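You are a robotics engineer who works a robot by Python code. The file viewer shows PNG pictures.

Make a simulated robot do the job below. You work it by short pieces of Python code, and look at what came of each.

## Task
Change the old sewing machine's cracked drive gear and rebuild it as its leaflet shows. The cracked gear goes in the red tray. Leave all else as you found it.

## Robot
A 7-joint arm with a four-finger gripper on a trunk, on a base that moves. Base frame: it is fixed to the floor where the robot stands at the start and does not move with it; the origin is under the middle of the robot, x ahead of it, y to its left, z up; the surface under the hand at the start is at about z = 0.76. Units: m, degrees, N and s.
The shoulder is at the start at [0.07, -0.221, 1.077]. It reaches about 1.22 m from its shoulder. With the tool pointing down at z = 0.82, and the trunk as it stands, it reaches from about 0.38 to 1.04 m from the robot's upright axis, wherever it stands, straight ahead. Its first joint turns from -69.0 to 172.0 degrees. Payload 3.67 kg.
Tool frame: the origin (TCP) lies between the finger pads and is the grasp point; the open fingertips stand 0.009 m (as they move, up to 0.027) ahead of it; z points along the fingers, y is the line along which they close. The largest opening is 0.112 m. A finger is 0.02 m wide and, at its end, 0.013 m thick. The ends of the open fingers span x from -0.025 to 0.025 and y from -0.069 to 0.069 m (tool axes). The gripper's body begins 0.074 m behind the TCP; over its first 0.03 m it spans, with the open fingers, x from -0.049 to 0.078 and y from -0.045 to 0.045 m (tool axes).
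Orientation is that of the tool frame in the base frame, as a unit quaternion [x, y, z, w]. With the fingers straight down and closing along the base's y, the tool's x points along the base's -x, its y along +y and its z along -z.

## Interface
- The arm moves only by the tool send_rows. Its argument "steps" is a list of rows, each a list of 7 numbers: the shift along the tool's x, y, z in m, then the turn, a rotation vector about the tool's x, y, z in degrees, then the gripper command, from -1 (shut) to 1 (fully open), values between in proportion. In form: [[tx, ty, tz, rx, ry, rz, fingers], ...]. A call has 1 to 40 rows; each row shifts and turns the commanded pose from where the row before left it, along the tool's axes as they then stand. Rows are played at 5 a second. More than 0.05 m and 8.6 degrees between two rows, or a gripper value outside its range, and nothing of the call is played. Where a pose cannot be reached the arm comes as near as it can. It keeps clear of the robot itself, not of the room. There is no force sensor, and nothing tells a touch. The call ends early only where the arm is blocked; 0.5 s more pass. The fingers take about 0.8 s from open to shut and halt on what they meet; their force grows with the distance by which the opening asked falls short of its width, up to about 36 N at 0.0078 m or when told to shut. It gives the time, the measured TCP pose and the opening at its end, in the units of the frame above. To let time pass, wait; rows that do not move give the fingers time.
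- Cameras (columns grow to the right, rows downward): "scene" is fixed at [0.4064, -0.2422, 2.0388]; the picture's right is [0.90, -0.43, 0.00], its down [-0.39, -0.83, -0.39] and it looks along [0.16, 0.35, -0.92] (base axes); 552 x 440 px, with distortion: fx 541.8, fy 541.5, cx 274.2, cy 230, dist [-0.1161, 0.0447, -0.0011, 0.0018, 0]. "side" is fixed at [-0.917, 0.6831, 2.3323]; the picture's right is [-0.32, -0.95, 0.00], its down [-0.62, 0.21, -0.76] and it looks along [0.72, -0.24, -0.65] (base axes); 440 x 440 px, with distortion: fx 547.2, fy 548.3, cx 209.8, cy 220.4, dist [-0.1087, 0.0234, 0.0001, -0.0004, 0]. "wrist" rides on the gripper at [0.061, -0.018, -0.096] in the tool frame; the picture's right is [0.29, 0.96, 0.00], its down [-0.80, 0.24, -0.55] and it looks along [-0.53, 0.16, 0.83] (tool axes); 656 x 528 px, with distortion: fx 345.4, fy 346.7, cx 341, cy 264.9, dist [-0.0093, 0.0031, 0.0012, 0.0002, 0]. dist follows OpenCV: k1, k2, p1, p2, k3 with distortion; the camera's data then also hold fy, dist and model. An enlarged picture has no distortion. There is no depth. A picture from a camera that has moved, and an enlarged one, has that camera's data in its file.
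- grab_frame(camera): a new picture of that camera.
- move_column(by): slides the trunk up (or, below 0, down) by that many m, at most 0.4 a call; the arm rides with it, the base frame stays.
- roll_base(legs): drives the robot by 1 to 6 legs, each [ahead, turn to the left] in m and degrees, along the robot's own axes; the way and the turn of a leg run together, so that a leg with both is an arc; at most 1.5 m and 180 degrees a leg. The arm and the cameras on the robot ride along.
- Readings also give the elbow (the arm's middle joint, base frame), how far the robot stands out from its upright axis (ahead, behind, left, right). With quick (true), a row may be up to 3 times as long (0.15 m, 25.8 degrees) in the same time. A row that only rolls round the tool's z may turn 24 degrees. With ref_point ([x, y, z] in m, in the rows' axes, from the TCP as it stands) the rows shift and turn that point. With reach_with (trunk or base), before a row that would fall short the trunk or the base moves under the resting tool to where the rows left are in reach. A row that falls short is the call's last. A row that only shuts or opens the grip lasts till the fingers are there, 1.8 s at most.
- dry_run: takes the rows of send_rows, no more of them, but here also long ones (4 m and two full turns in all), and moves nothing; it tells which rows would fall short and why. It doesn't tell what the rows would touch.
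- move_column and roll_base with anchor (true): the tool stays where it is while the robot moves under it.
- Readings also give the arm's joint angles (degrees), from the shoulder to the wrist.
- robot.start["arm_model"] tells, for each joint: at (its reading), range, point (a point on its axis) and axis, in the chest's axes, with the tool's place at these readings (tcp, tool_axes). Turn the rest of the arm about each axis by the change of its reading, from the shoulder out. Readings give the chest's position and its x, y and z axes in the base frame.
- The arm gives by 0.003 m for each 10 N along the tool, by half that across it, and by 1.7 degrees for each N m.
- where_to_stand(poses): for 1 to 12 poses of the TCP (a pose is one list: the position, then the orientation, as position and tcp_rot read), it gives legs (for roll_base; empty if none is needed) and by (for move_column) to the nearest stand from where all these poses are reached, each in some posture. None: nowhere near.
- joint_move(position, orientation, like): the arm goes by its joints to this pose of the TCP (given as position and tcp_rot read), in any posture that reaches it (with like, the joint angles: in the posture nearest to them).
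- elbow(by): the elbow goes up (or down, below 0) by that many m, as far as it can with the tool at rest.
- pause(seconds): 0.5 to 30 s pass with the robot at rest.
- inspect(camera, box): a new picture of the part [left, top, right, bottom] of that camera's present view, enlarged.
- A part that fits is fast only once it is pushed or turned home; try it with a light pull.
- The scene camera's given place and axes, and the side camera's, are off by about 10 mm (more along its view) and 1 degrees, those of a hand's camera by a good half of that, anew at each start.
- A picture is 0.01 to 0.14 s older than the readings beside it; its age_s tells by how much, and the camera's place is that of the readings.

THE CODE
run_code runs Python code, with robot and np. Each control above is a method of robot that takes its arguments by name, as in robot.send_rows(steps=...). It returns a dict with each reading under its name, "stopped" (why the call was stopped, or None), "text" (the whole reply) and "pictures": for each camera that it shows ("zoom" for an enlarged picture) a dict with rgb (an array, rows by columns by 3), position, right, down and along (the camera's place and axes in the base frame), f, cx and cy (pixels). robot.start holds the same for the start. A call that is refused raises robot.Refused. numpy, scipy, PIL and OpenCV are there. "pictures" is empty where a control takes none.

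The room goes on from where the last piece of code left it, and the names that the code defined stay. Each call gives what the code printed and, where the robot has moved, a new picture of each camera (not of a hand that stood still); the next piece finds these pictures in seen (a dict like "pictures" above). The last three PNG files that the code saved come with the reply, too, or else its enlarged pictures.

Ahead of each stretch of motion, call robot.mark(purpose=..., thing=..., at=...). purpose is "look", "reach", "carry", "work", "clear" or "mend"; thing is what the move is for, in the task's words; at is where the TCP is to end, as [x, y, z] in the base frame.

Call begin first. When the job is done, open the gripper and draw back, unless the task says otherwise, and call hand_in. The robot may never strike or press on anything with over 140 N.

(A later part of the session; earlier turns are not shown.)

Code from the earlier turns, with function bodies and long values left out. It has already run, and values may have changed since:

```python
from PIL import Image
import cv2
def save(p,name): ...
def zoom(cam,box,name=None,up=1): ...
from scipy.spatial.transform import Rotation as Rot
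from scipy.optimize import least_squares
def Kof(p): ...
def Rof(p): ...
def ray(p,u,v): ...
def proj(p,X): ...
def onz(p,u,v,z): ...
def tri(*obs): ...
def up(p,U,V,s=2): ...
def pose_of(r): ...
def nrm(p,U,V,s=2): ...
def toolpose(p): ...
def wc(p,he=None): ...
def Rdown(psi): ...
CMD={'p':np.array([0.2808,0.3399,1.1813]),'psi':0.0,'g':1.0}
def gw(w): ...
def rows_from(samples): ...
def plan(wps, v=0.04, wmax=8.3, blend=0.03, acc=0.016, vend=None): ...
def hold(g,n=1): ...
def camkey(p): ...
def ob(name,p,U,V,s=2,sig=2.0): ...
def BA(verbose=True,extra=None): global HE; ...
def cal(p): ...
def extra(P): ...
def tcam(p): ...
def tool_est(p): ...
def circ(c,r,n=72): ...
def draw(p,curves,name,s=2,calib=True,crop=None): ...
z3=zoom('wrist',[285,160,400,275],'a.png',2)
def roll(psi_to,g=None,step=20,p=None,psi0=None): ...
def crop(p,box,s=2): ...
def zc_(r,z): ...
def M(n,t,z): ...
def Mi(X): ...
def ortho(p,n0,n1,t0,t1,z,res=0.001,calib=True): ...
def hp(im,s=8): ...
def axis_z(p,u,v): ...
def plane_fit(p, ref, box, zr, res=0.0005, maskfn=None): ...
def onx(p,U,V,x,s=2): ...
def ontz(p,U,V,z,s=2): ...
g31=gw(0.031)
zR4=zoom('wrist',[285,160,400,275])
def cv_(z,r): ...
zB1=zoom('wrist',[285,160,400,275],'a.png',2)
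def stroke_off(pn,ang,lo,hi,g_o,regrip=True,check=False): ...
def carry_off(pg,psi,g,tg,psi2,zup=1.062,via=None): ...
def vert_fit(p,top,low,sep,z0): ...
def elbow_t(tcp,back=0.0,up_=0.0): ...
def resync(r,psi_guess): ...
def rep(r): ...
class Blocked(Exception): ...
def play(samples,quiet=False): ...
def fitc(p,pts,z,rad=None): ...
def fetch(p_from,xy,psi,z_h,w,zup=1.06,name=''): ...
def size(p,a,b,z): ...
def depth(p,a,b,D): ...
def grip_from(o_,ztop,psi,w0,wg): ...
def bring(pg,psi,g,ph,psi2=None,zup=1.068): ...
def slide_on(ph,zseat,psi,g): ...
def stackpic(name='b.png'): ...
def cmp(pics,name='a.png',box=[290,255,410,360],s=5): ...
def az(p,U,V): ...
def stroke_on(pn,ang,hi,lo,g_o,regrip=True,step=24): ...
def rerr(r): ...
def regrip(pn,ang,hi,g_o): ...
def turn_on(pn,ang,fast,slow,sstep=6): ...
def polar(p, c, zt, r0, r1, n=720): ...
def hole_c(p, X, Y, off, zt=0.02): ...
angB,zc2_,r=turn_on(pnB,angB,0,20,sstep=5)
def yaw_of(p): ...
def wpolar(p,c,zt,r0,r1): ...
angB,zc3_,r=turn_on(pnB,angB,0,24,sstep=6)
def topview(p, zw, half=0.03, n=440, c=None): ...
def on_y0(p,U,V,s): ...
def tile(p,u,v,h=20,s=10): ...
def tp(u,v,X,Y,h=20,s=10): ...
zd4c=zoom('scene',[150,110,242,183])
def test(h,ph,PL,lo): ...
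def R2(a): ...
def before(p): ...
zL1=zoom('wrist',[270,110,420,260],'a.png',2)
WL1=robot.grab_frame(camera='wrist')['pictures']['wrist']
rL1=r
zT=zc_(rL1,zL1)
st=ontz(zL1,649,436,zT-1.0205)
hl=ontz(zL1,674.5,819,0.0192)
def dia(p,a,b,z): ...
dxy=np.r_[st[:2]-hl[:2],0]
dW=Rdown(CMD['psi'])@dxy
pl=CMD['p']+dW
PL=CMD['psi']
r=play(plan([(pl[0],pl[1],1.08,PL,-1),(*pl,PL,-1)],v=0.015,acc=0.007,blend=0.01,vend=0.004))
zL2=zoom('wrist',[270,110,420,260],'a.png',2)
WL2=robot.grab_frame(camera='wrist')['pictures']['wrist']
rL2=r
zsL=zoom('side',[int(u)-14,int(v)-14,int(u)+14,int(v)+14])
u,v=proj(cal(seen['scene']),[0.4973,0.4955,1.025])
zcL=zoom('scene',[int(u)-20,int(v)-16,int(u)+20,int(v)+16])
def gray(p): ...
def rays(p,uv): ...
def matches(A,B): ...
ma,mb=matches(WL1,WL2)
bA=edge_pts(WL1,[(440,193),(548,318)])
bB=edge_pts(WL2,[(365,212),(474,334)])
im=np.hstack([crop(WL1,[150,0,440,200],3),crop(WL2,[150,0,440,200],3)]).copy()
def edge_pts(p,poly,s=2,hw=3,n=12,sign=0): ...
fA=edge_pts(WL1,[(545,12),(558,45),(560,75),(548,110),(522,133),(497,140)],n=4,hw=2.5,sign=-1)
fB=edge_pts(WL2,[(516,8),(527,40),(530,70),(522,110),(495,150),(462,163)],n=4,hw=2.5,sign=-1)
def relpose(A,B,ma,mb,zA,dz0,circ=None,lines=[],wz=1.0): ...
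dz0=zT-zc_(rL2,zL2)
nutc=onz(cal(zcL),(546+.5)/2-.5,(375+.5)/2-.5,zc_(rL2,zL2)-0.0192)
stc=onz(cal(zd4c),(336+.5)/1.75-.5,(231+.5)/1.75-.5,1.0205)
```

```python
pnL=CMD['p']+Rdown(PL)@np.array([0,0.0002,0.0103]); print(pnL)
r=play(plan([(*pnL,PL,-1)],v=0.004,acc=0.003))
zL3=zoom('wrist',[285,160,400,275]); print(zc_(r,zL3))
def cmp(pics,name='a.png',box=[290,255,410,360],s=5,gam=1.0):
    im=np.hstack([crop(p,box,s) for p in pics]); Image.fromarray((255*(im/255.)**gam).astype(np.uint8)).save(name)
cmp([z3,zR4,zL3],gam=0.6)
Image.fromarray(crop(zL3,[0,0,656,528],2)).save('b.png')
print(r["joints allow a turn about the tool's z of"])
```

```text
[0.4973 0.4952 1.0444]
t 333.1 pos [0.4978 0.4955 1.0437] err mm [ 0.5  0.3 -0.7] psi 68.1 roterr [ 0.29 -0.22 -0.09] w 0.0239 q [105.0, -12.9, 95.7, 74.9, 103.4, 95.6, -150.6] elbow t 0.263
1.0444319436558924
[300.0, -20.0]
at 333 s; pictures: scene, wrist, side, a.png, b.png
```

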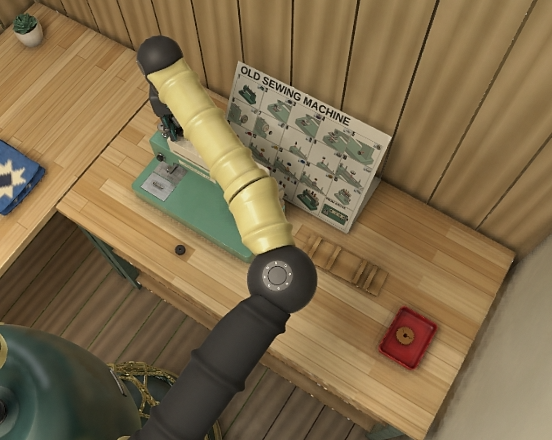

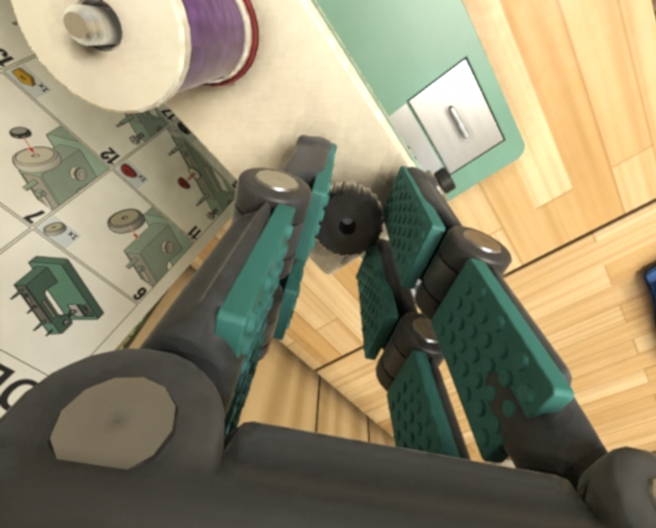

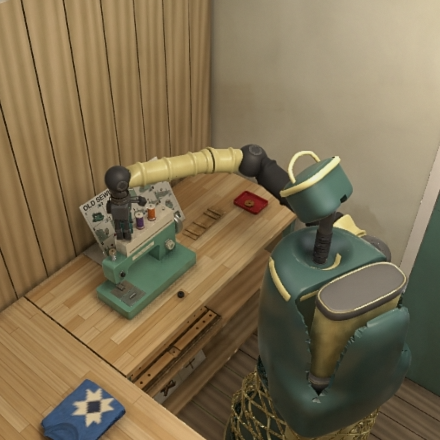

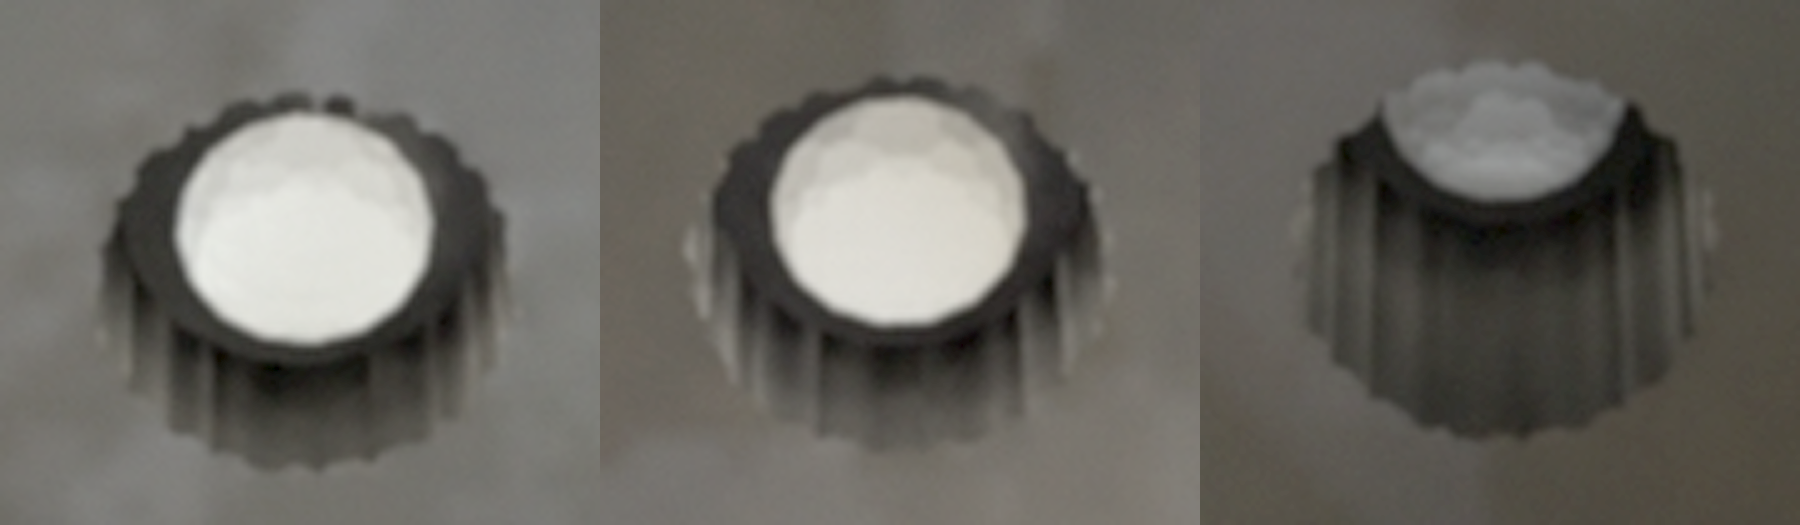

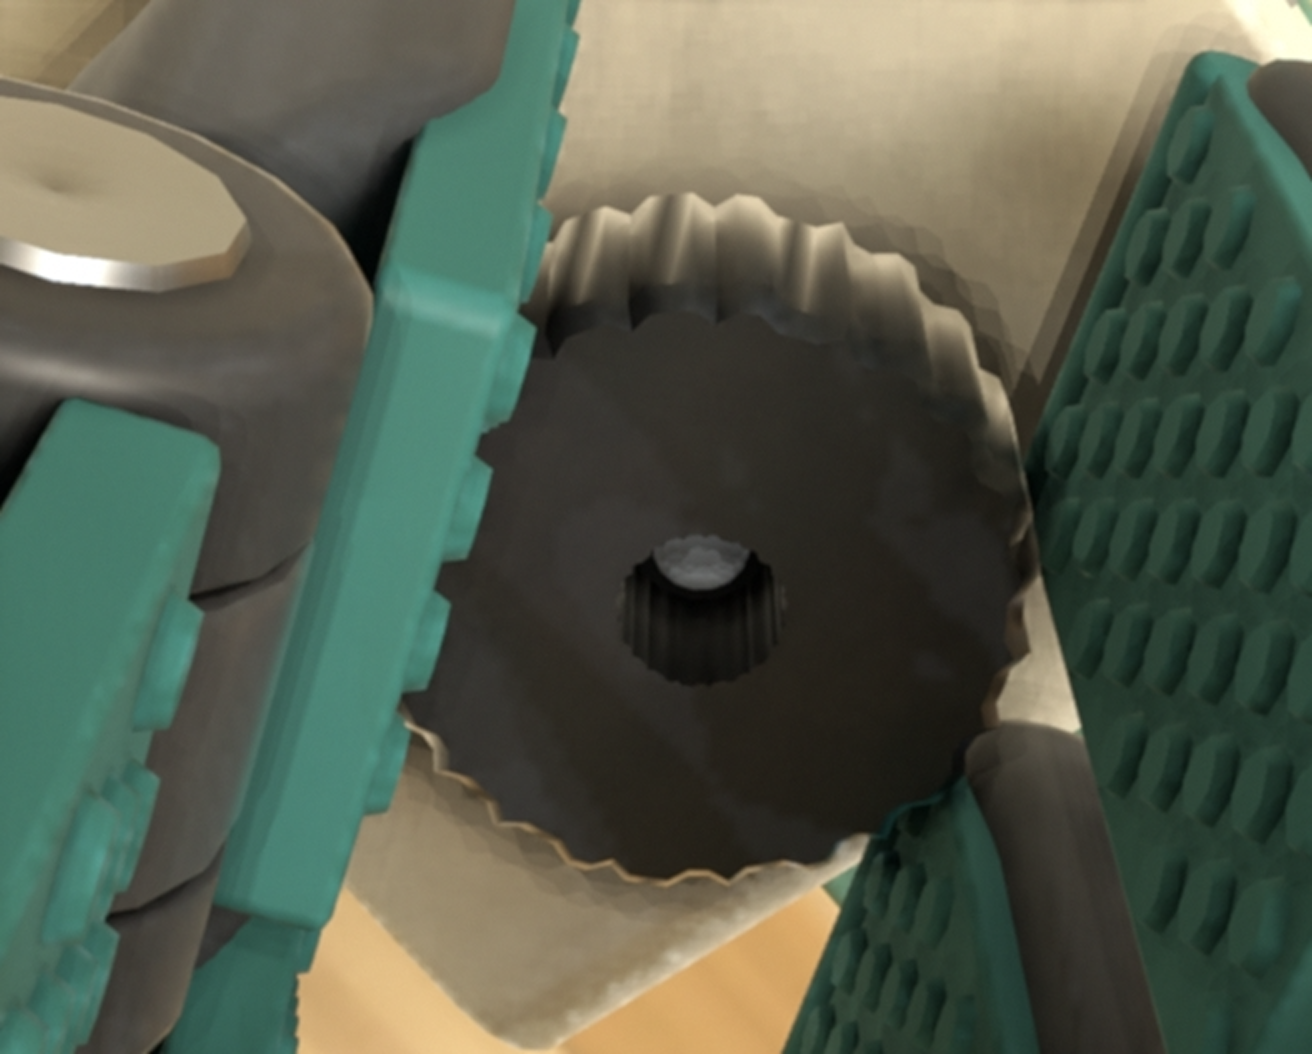

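```python
robot.mark(purpose='work',thing='left black nut',at=[0.4973,0.4955,1.040])
angL,zs1,r=stroke_on(pnL,0,PL,-244,g31,regrip=False)
cmp([z3,zL3,zs1],gam=0.6)
```

```text
t 336.7 ang 312.0790486709235 zerr 0.7 [0.4957, 0.4945, 1.0444] 0.0238 [129.4, -16.4, 67.9, 75.0, 137.2, 73.2, 148.7] roterr [ 0.39 -0.24 -0.01]
at 337 s; pictures: scene, wrist, side, a.png
```

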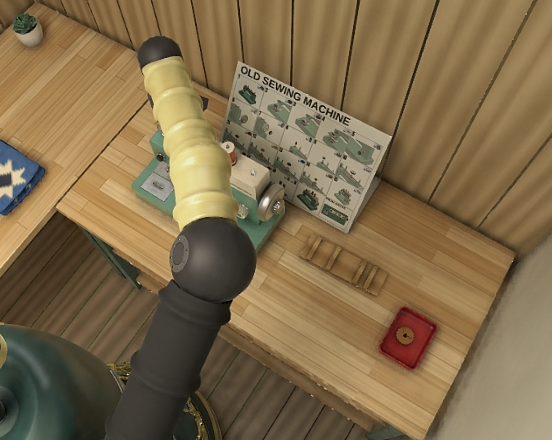

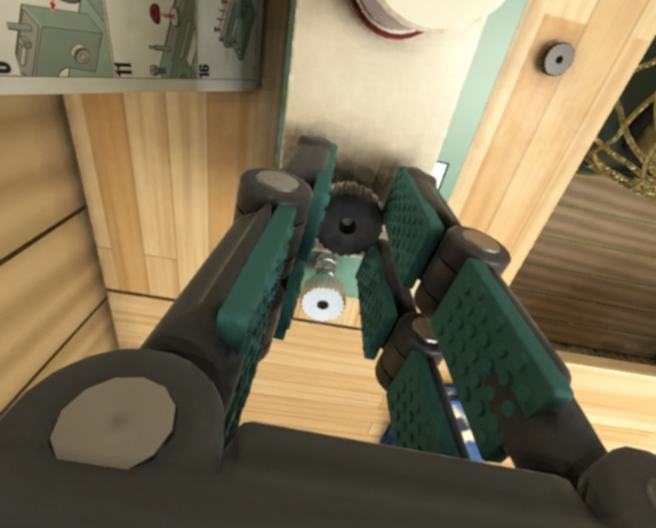

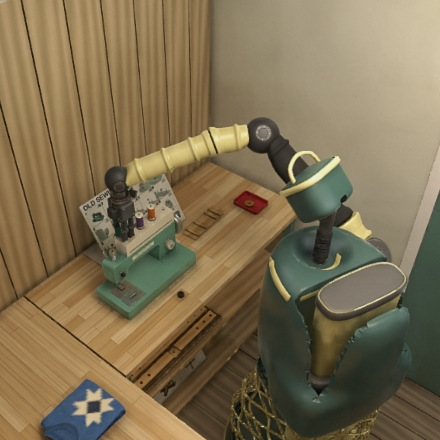

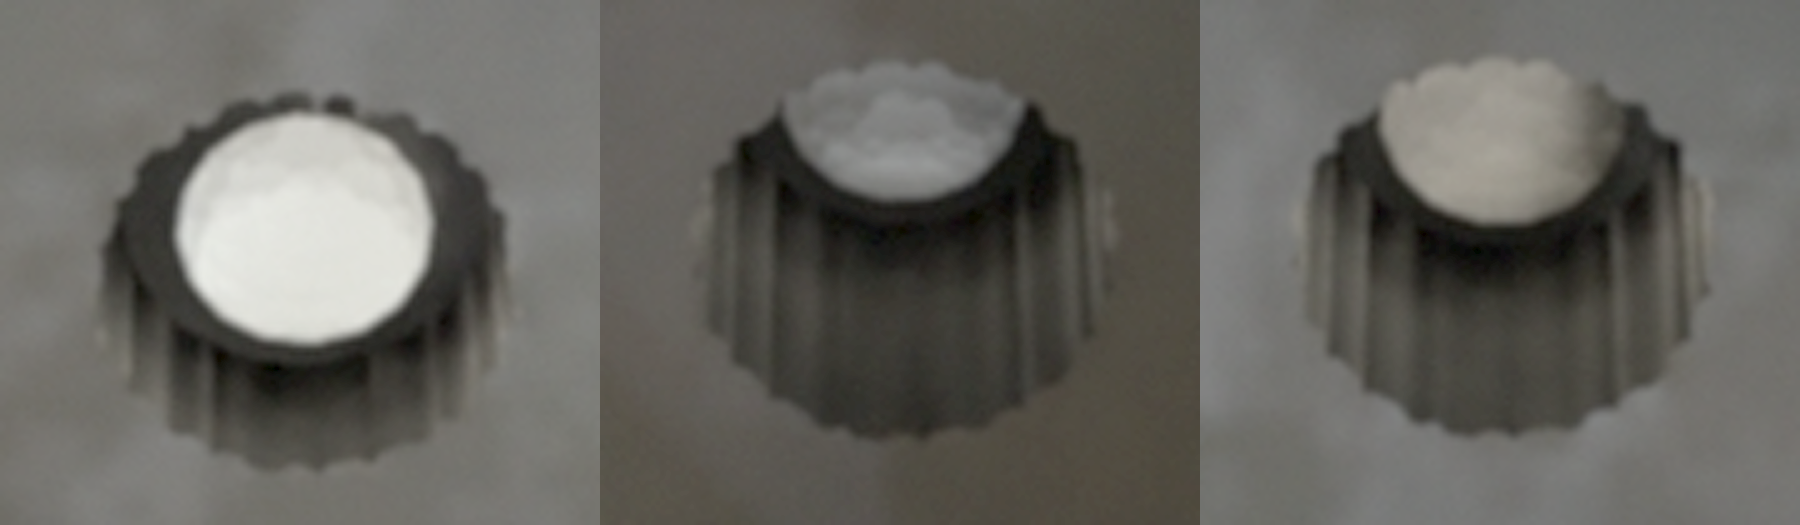

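```python
pics=[]
for k in range(3):
    angL,z_,r=stroke_on(pnL,angL,72,-244,g31)
    pics.append(z_)
cmp([z3]+pics,s=4,gam=0.6)
Image.fromarray(crop(pics[-1],[0,0,656,528],2)).save('b.png')
```

```text
t 344.6 ang 628.0790486709235 zerr 1.2 [0.4957, 0.4946, 1.0441] 0.023 [128.3, -16.1, 68.9, 74.7, 135.8, 74.2, 149.5] roterr [ 0.19 -0.12 -0.42]
t 352.7 ang 944.0790486709235 zerr 0.1 [0.4982, 0.4954, 1.0424] 0.0229 [127.5, -15.8, 69.9, 74.9, 134.4, 74.6, 149.9] roterr [ 0.19 -0.12  0.24]
t 361.3 ang 1260.0790486709234 zerr 0.8 [0.4977, 0.496, 1.0406] 0.0229 [126.8, -15.6, 70.4, 74.9, 133.5, 75.0, 150.2] roterr [ 0.04 -0.16  0.15]
at 361 s; pictures: scene, wrist, side, a.png, b.png
```

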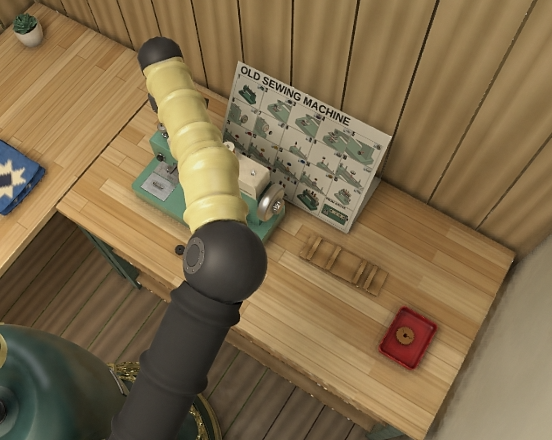

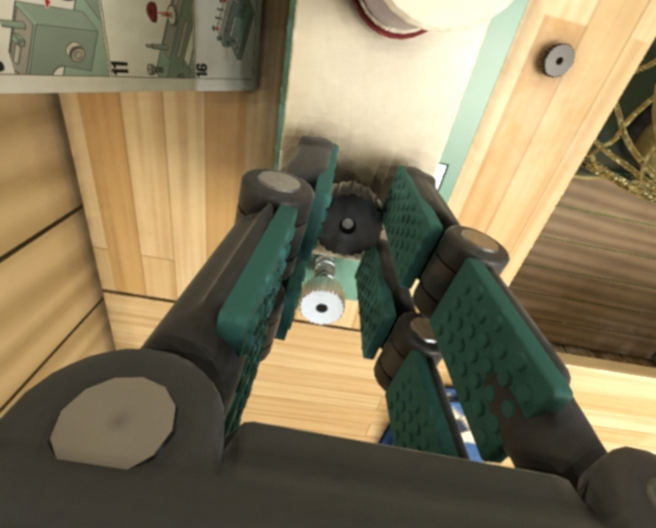

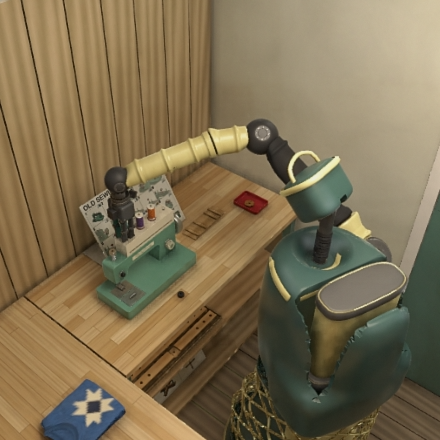

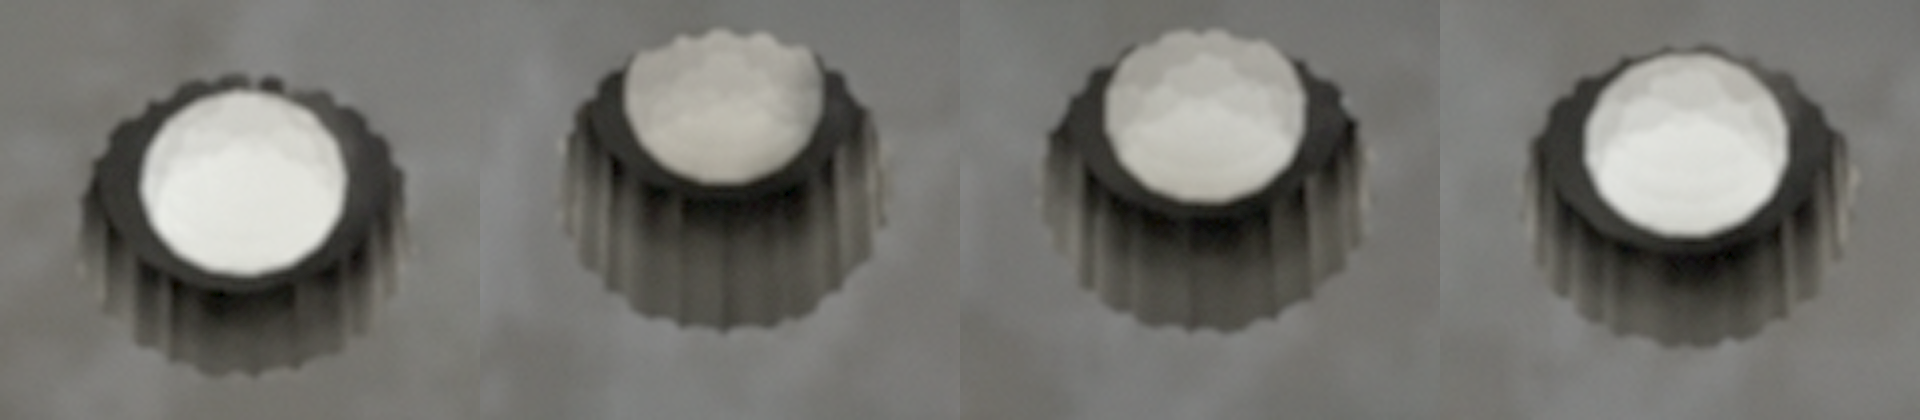

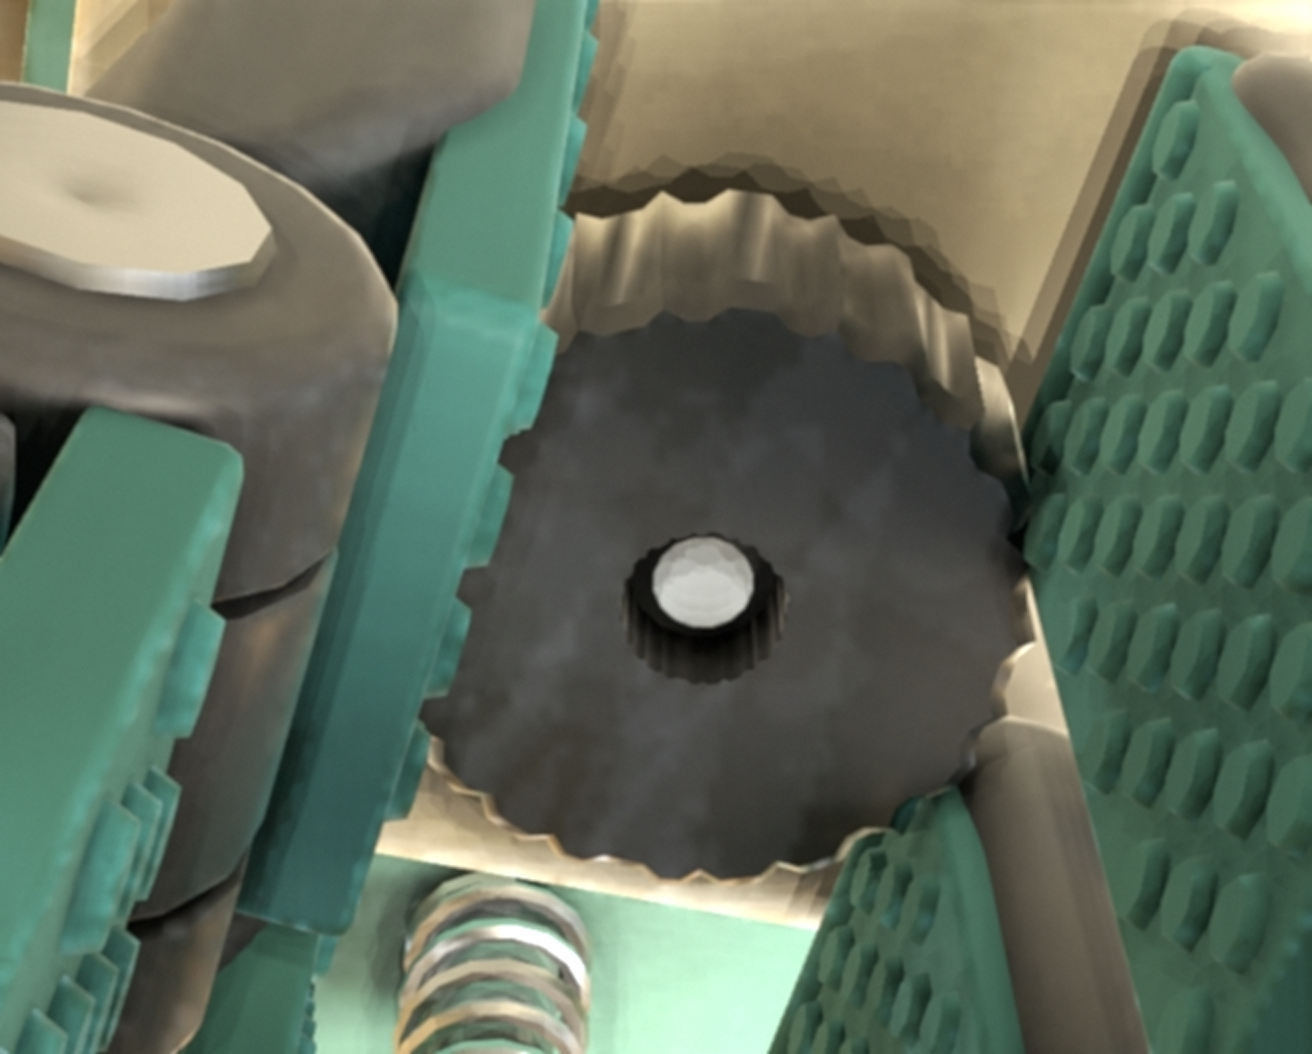

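```python
za,r=regrip(pnL,angL,72,g31); print(rerr(r),r['gripper_width'])
angL,zb_,r=turn_on(pnL,angL,172,48,sstep=7)
cmp([z3,za,zb_],s=5,gam=0.6)
ca=hole_c(za,912,235,600,0.019); cb=hole_c(zb_,1505,245,1200,0.019); c0=hole_c(z3,305,282,0,0.019)
im=np.vstack([polar(za,ca,0.019,0.011,0.014),polar(zb_,cb,0.019,0.011,0.014),wpolar(z3,c0,0.019,0.011,0.014),wpolar(zb_,cb,0.019,0.011,0.014)])
Image.fromarray((255*(im/255.)**0.7).astype(np.uint8)).resize((1800,720),Image.LANCZOS).save('b.png')
```

```text
[ 0.2  -0.28  0.18] 0.0229
t 369.9 ang 1480.0790486709234 zerr 2.1 [0.4973, 0.4955, 1.0418] 0.0229 [115.6, -13.1, 83.2, 75.0, 117.1, 84.9, 61.2] roterr [ 0.2  -0.3   0.41]
at 370 s; pictures: scene, wrist, side, a.png, b.png
```

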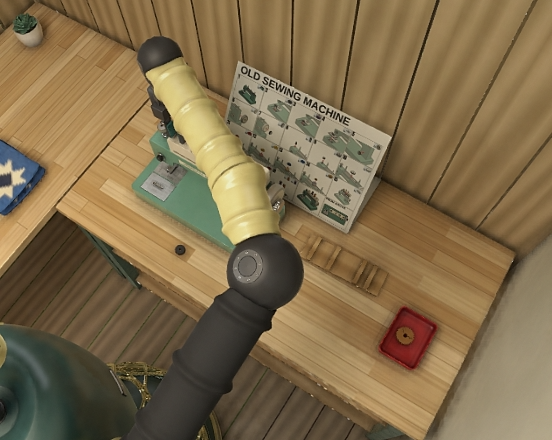

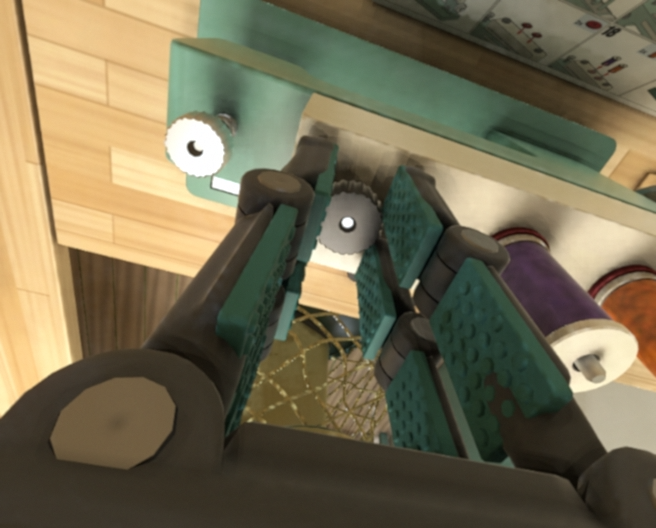

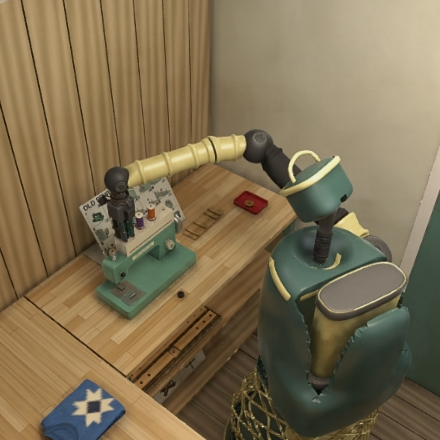

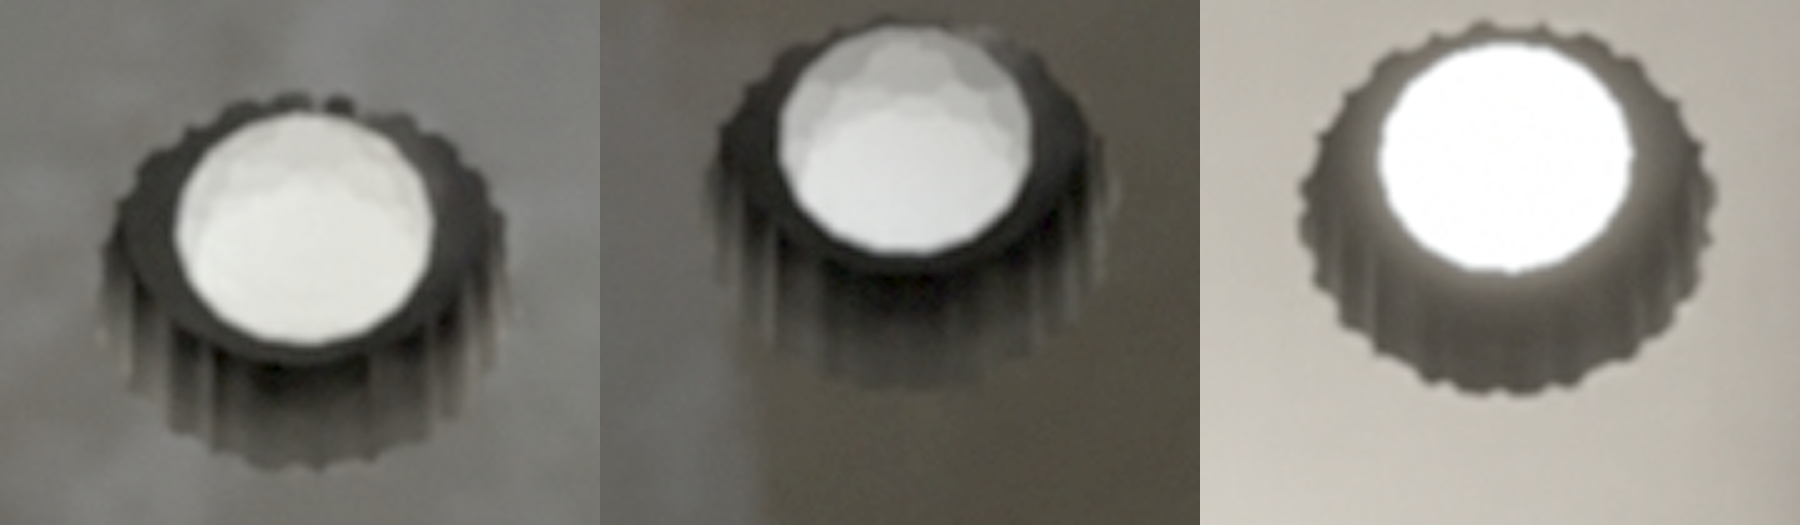

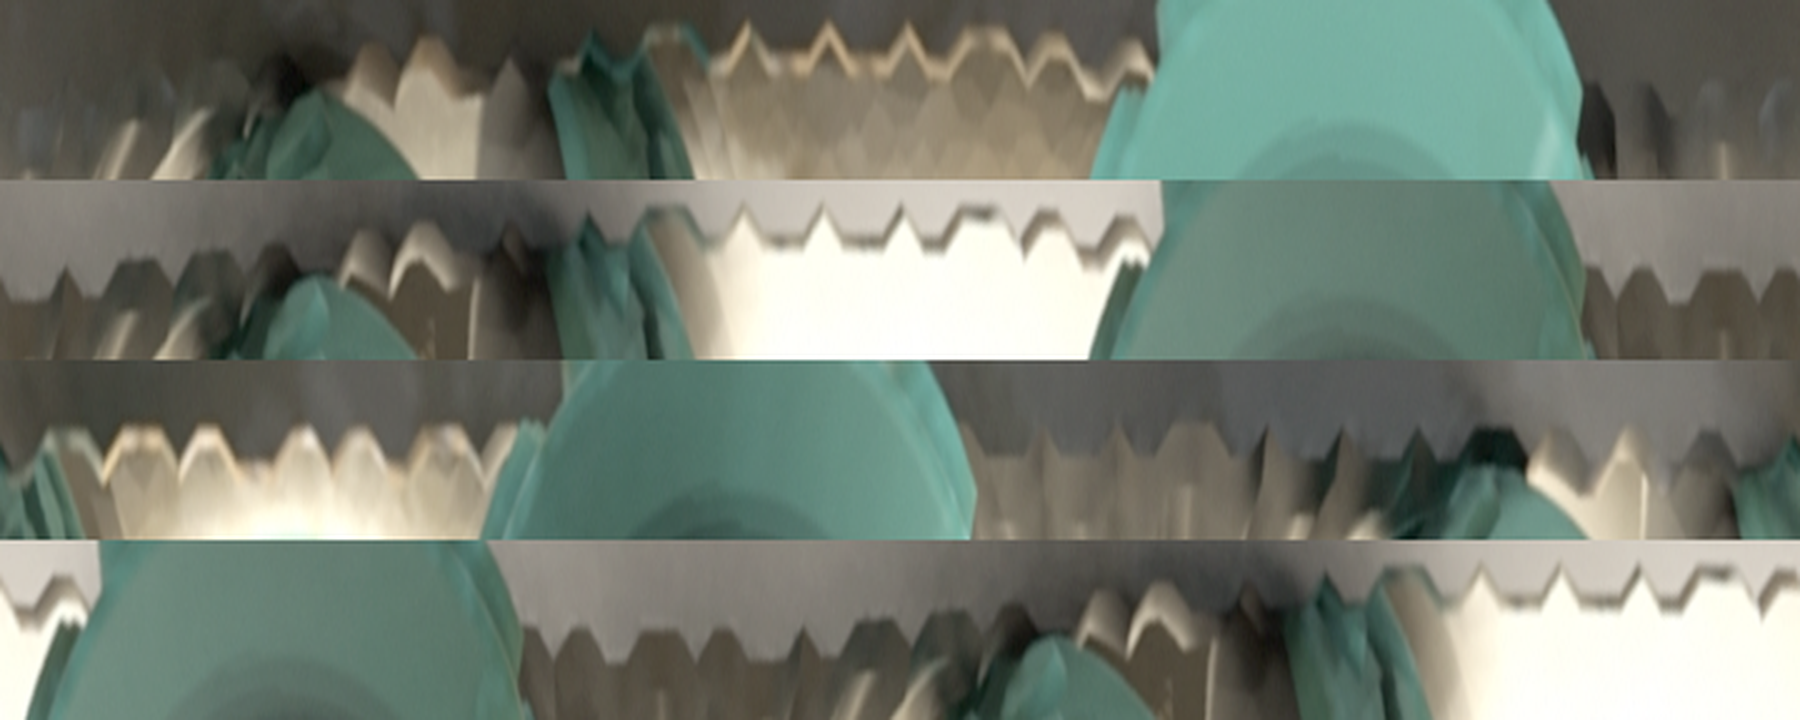

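```python
from scipy.ndimage import map_coordinates,gaussian_filter
def ring(p,c,zt,rad,hw,sign,ths):
    cam=tcam(p); g=gaussian_filter((np.asarray(p['rgb']).astype(float).mean(2)/255)**0.8,0.8)
    rr=np.linspace(rad-hw,rad+hw,41); out=[];w=[]
    for th in ths:
        P=np.c_[c[0]+rr*np.cos(th),c[1]+rr*np.sin(th),np.full(41,zt)]
        Q=P-np.array(cam['position']); z=Q@np.array(cam['along'])
        u=cam['f']*(Q@np.array(cam['right']))/z+cam['cx']; v=cam.get('fy',cam['f'])*(Q@np.array(cam['down']))/z+cam['cy']
        G=np.gradient(map_coordinates(g,[v,u],order=3)); G=abs(G) if sign==0 else sign*G
        k=np.argmax(G); out.append(P[k,:2]); w.append(G[k])
    return np.array(out),np.array(w)
def cfit(p,c,zt,rad,hw,sign,ths,fixr=True):
    for it in range(3):
        P,w=ring(p,c,zt,rad,hw,sign,ths); w=np.minimum(w/np.percentile(w,60),1)
        s_=least_squares(lambda x:w*(np.linalg.norm(P-x[:2],axis=1)-x[2])/0.00006,np.r_[c[:2],rad],loss='cauchy',x_scale=1e-3); c=s_.x[:2]; hw=max(hw*0.6,0.00025); rad=s_.x[2] if it else rad
    return s_.x
def nutdepth(p,Xh,Yh,Ys,zt=0.019):
    ch=hole_c(p,Xh,Yh,0,zt); cs=hole_c(p,Xh,Ys,0,zt); th=np.linspace(0,2*np.pi,180,endpoint=False)
    h=cfit(p,ch,zt,0.0033,0.0004,0,th); s_=cfit(p,cs,zt,0.002,0.0004,-1,th)
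    cam=np.array(tcam(p)['position']); lat=cam[:2]-h[:2]; k=(s_[:2]-h[:2])@lat/(lat@lat)
    return round((zt-cam[2])*k/(1-k)*1000,3),np.round(h*1000,2),np.round(s_*1000,2)
for nm,p,a in (('orig L',z3,(305,281,229)),('orig R',zR4,(299,263,212)),('944',pics[1],(305,225,140)),('1260',pics[2],(308,245,182)),('1260b',za,(305,202,139)),('1480',zb_,(307,208,157)),
               ('brass orig',zB1,(303,226,248)),('brass 1470',zc2_,(303,230,254)),('brass 1494',zc3_,(303,233,258))):
    print(nm,nutdepth(p,*a))
```

```text
orig L (np.float64(1.904), array([-0.19,  0.01,  3.24]), array([ 0.75, -0.32,  1.99]))
orig R (np.float64(2.179), array([-0.02, -0.03,  3.09]), array([ 1.01, -0.51,  1.97]))
944 (np.float64(3.082), array([ 0.71, -0.28,  3.21]), array([ 2.2 , -0.75,  1.92]))
1260 (np.float64(2.457), array([ 0.35, -0.14,  3.19]), array([ 1.56, -0.52,  1.97]))
1260b (np.float64(2.364), array([ 1.09, -0.39,  3.13]), array([ 2.23, -0.78,  1.94]))
1480 (np.float64(1.862), array([ 1.04, -0.37,  3.2 ]), array([ 1.93, -0.69,  1.96]))
brass orig (np.float64(-0.687), array([ 0.77, -0.35,  3.21]), array([ 0.42, -0.27,  1.98]))
brass 1470 (np.float64(-0.661), array([ 0.67, -0.3 ,  3.22]), array([ 0.33, -0.22,  1.99]))
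brass 1494 (np.float64(-0.709), array([ 0.62, -0.28,  3.23]), array([ 0.26, -0.2 ,  1.99]))
at 370 s; pictures: none, as the robot has not moved
```

```python
angL,zc_L,r=turn_on(pnL,angL,0,30,sstep=6)
ca=hole_c(za,905,202,600,0.019); cb=hole_c(zb_,1507,208,1200,0.019)
cmp([z3,zb_,zc_L],s=5,gam=0.6)
print(nutdepth(zc_L,307,208,157))
im=np.vstack([polar(za,ca,0.019,0.011,0.014),polar(zb_,cb,0.019,0.011,0.014),polar(zc_L,cb,0.019,0.011,0.014),wpolar(z3,c0,0.019,0.011,0.014),wpolar(zc_L,cb,0.019,0.011,0.014)])
Image.fromarray((255*(im/255.)**0.7).astype(np.uint8)).resize((1800,900),Image.LANCZOS).save('b.png')
```

```text
t 371.4 ang 1510.0790486709234 zerr 1.8 [0.4975, 0.4946, 1.0421] 0.0229 [118.5, -13.5, 79.9, 74.9, 121.3, 82.2, 89.5] roterr [ 0.12 -0.11  0.41]
(np.float64(1.815), array([ 0.99, -0.38,  3.2 ]), array([ 1.87, -0.68,  1.96]))
at 371 s; pictures: scene, wrist, side, a.png, b.png
```

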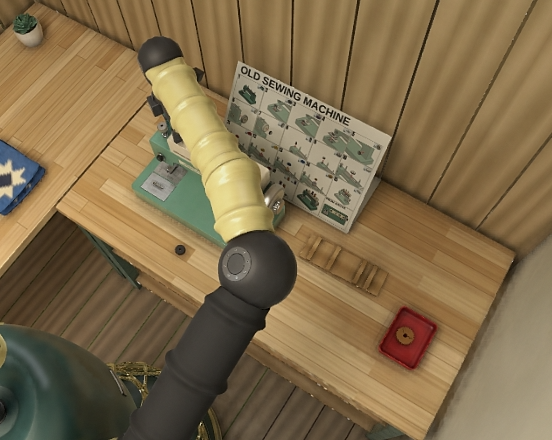

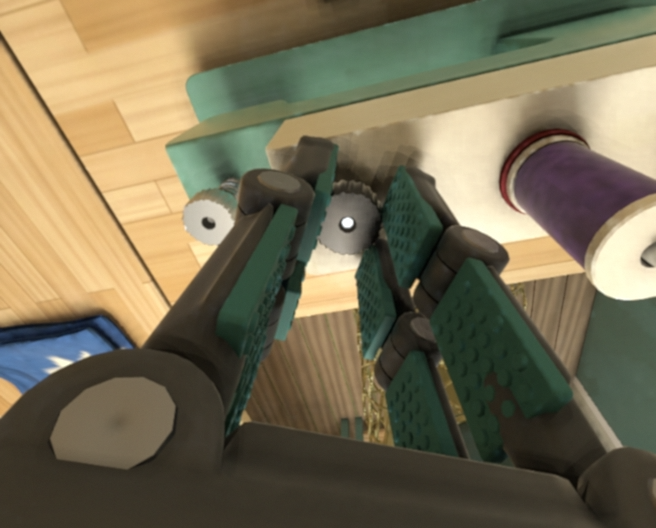

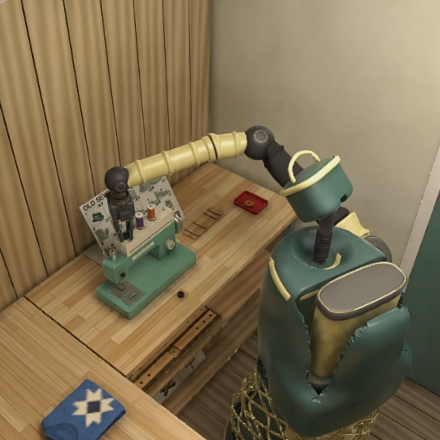

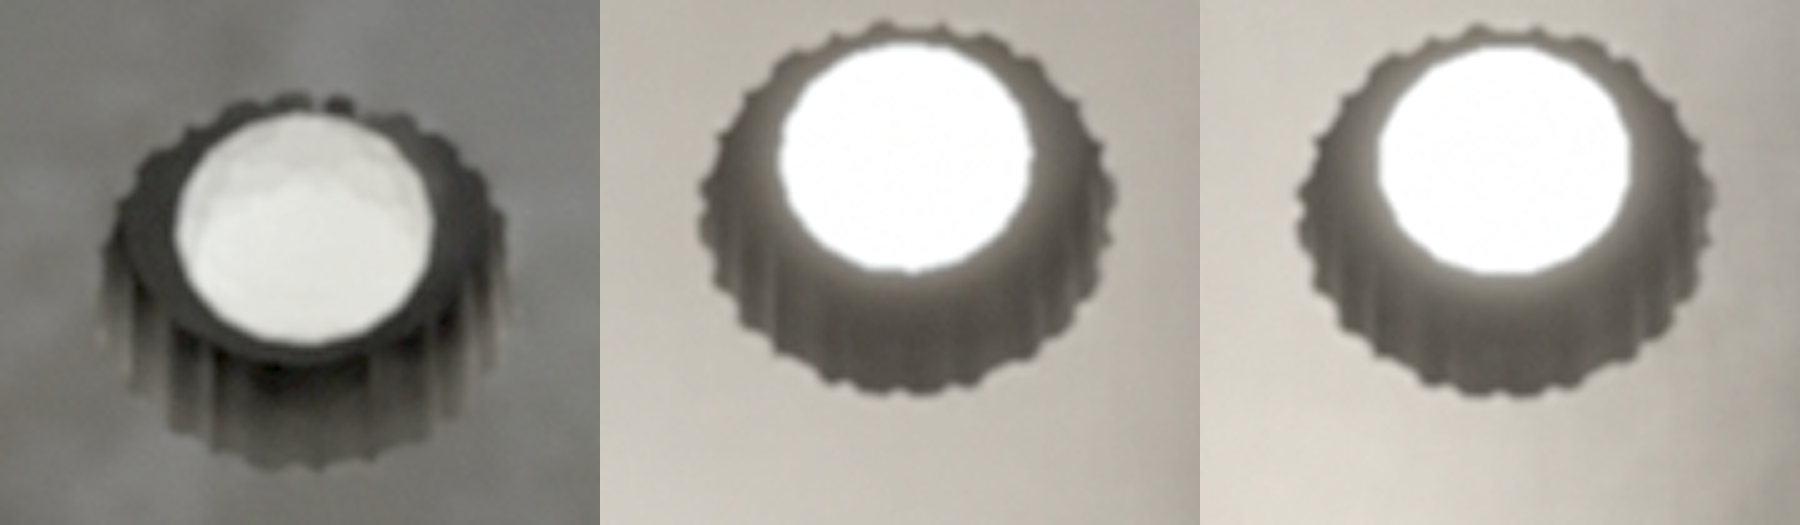

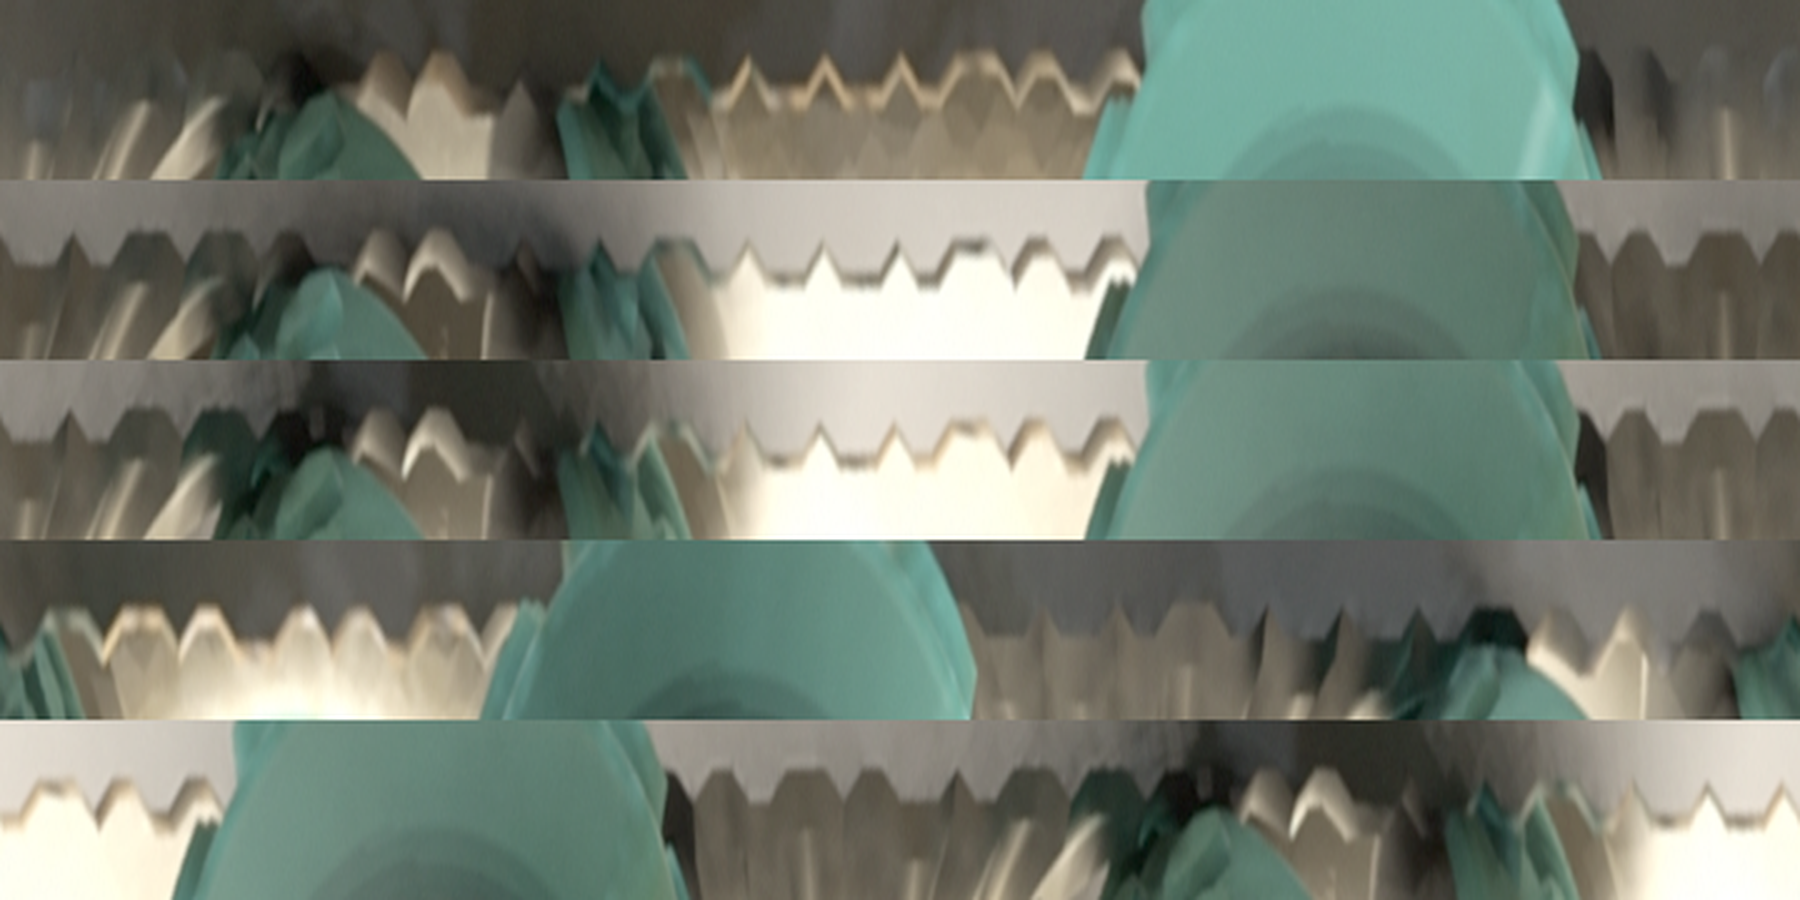

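```python
robot.mark(purpose='clear',thing='left black nut',at=[0.4973,0.4955,1.085])
play([np.r_[CMD['p'],CMD['psi'],gw(0.034)]],quiet=True)
robot.mark(purpose='reach',thing='right black nut',at=[0.3853,0.3345,0.793])
p0=CMD['p'].copy(); xy=(0.3850,0.3343); n_,t_,_=Mi(np.r_[xy,0]); t0=Mi(p0)[1]; PG=-58
sm=plan([(p0[0],p0[1],1.09,CMD['psi']+8,gw(0.036)),(*M(0.55,t0+(t_-t0)*0.55,1.075),-130,gw(0.04)),(xy[0],xy[1],0.87,PG-5,gw(0.04)),(xy[0],xy[1],0.812,PG,gw(0.04))],blend=[0.018,0.07,0.04],acc=0.012,vend=0.01)
print(np.round([[*Mi(s[:3]),s[3]] for s in sm],3))
d=robot.dry_run(steps=rows_from(sm)[:40]); print(len(sm),d['text']); assert 'every row' in d['text']
r=play(sm)
zn=zoom('wrist',[270,110,420,260],'a.png',2)
zcv3=zoom('scene',[160,110,280,206],'b.png',2)
```

```text
[[   0.684   -0.156    1.049 -176.679]
 [   0.684   -0.156    1.068 -173.472]
 [   0.675   -0.153    1.089 -167.221]
 [   0.648   -0.145    1.086 -159.128]
 [   0.621   -0.136    1.083 -151.035]
 [   0.594   -0.128    1.08  -142.942]
 [   0.571   -0.12     1.072 -134.849]
 [   0.554   -0.113    1.059 -126.756]
 [   0.543   -0.108    1.04  -118.663]
 [   0.537   -0.104    1.016 -110.57 ]
 [   0.531   -0.1      0.991 -102.477]
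 [   0.525   -0.096    0.966  -94.384]
 [   0.52    -0.091    0.941  -86.291]
 [   0.514   -0.087    0.917  -78.198]
 [   0.509   -0.083    0.892  -70.105]
 [   0.504   -0.08     0.862  -62.944]
 [   0.504   -0.079    0.835  -60.017]
 [   0.504   -0.079    0.819  -58.588]
 [   0.504   -0.079    0.812  -58.   ]]
19 every row is in reach
t 376.3 pos [0.3864 0.3369 0.8113] err mm [ 1.4  2.6 -0.7] psi -58.0 roterr [ 0.26 -0.01  0.  ] w 0.0394 q [98.9, 0.0, 78.2, 111.3, 94.0, 75.7, -3.9] elbow t 0.385
at 376 s; pictures: scene, wrist, side, a.png, b.png
```

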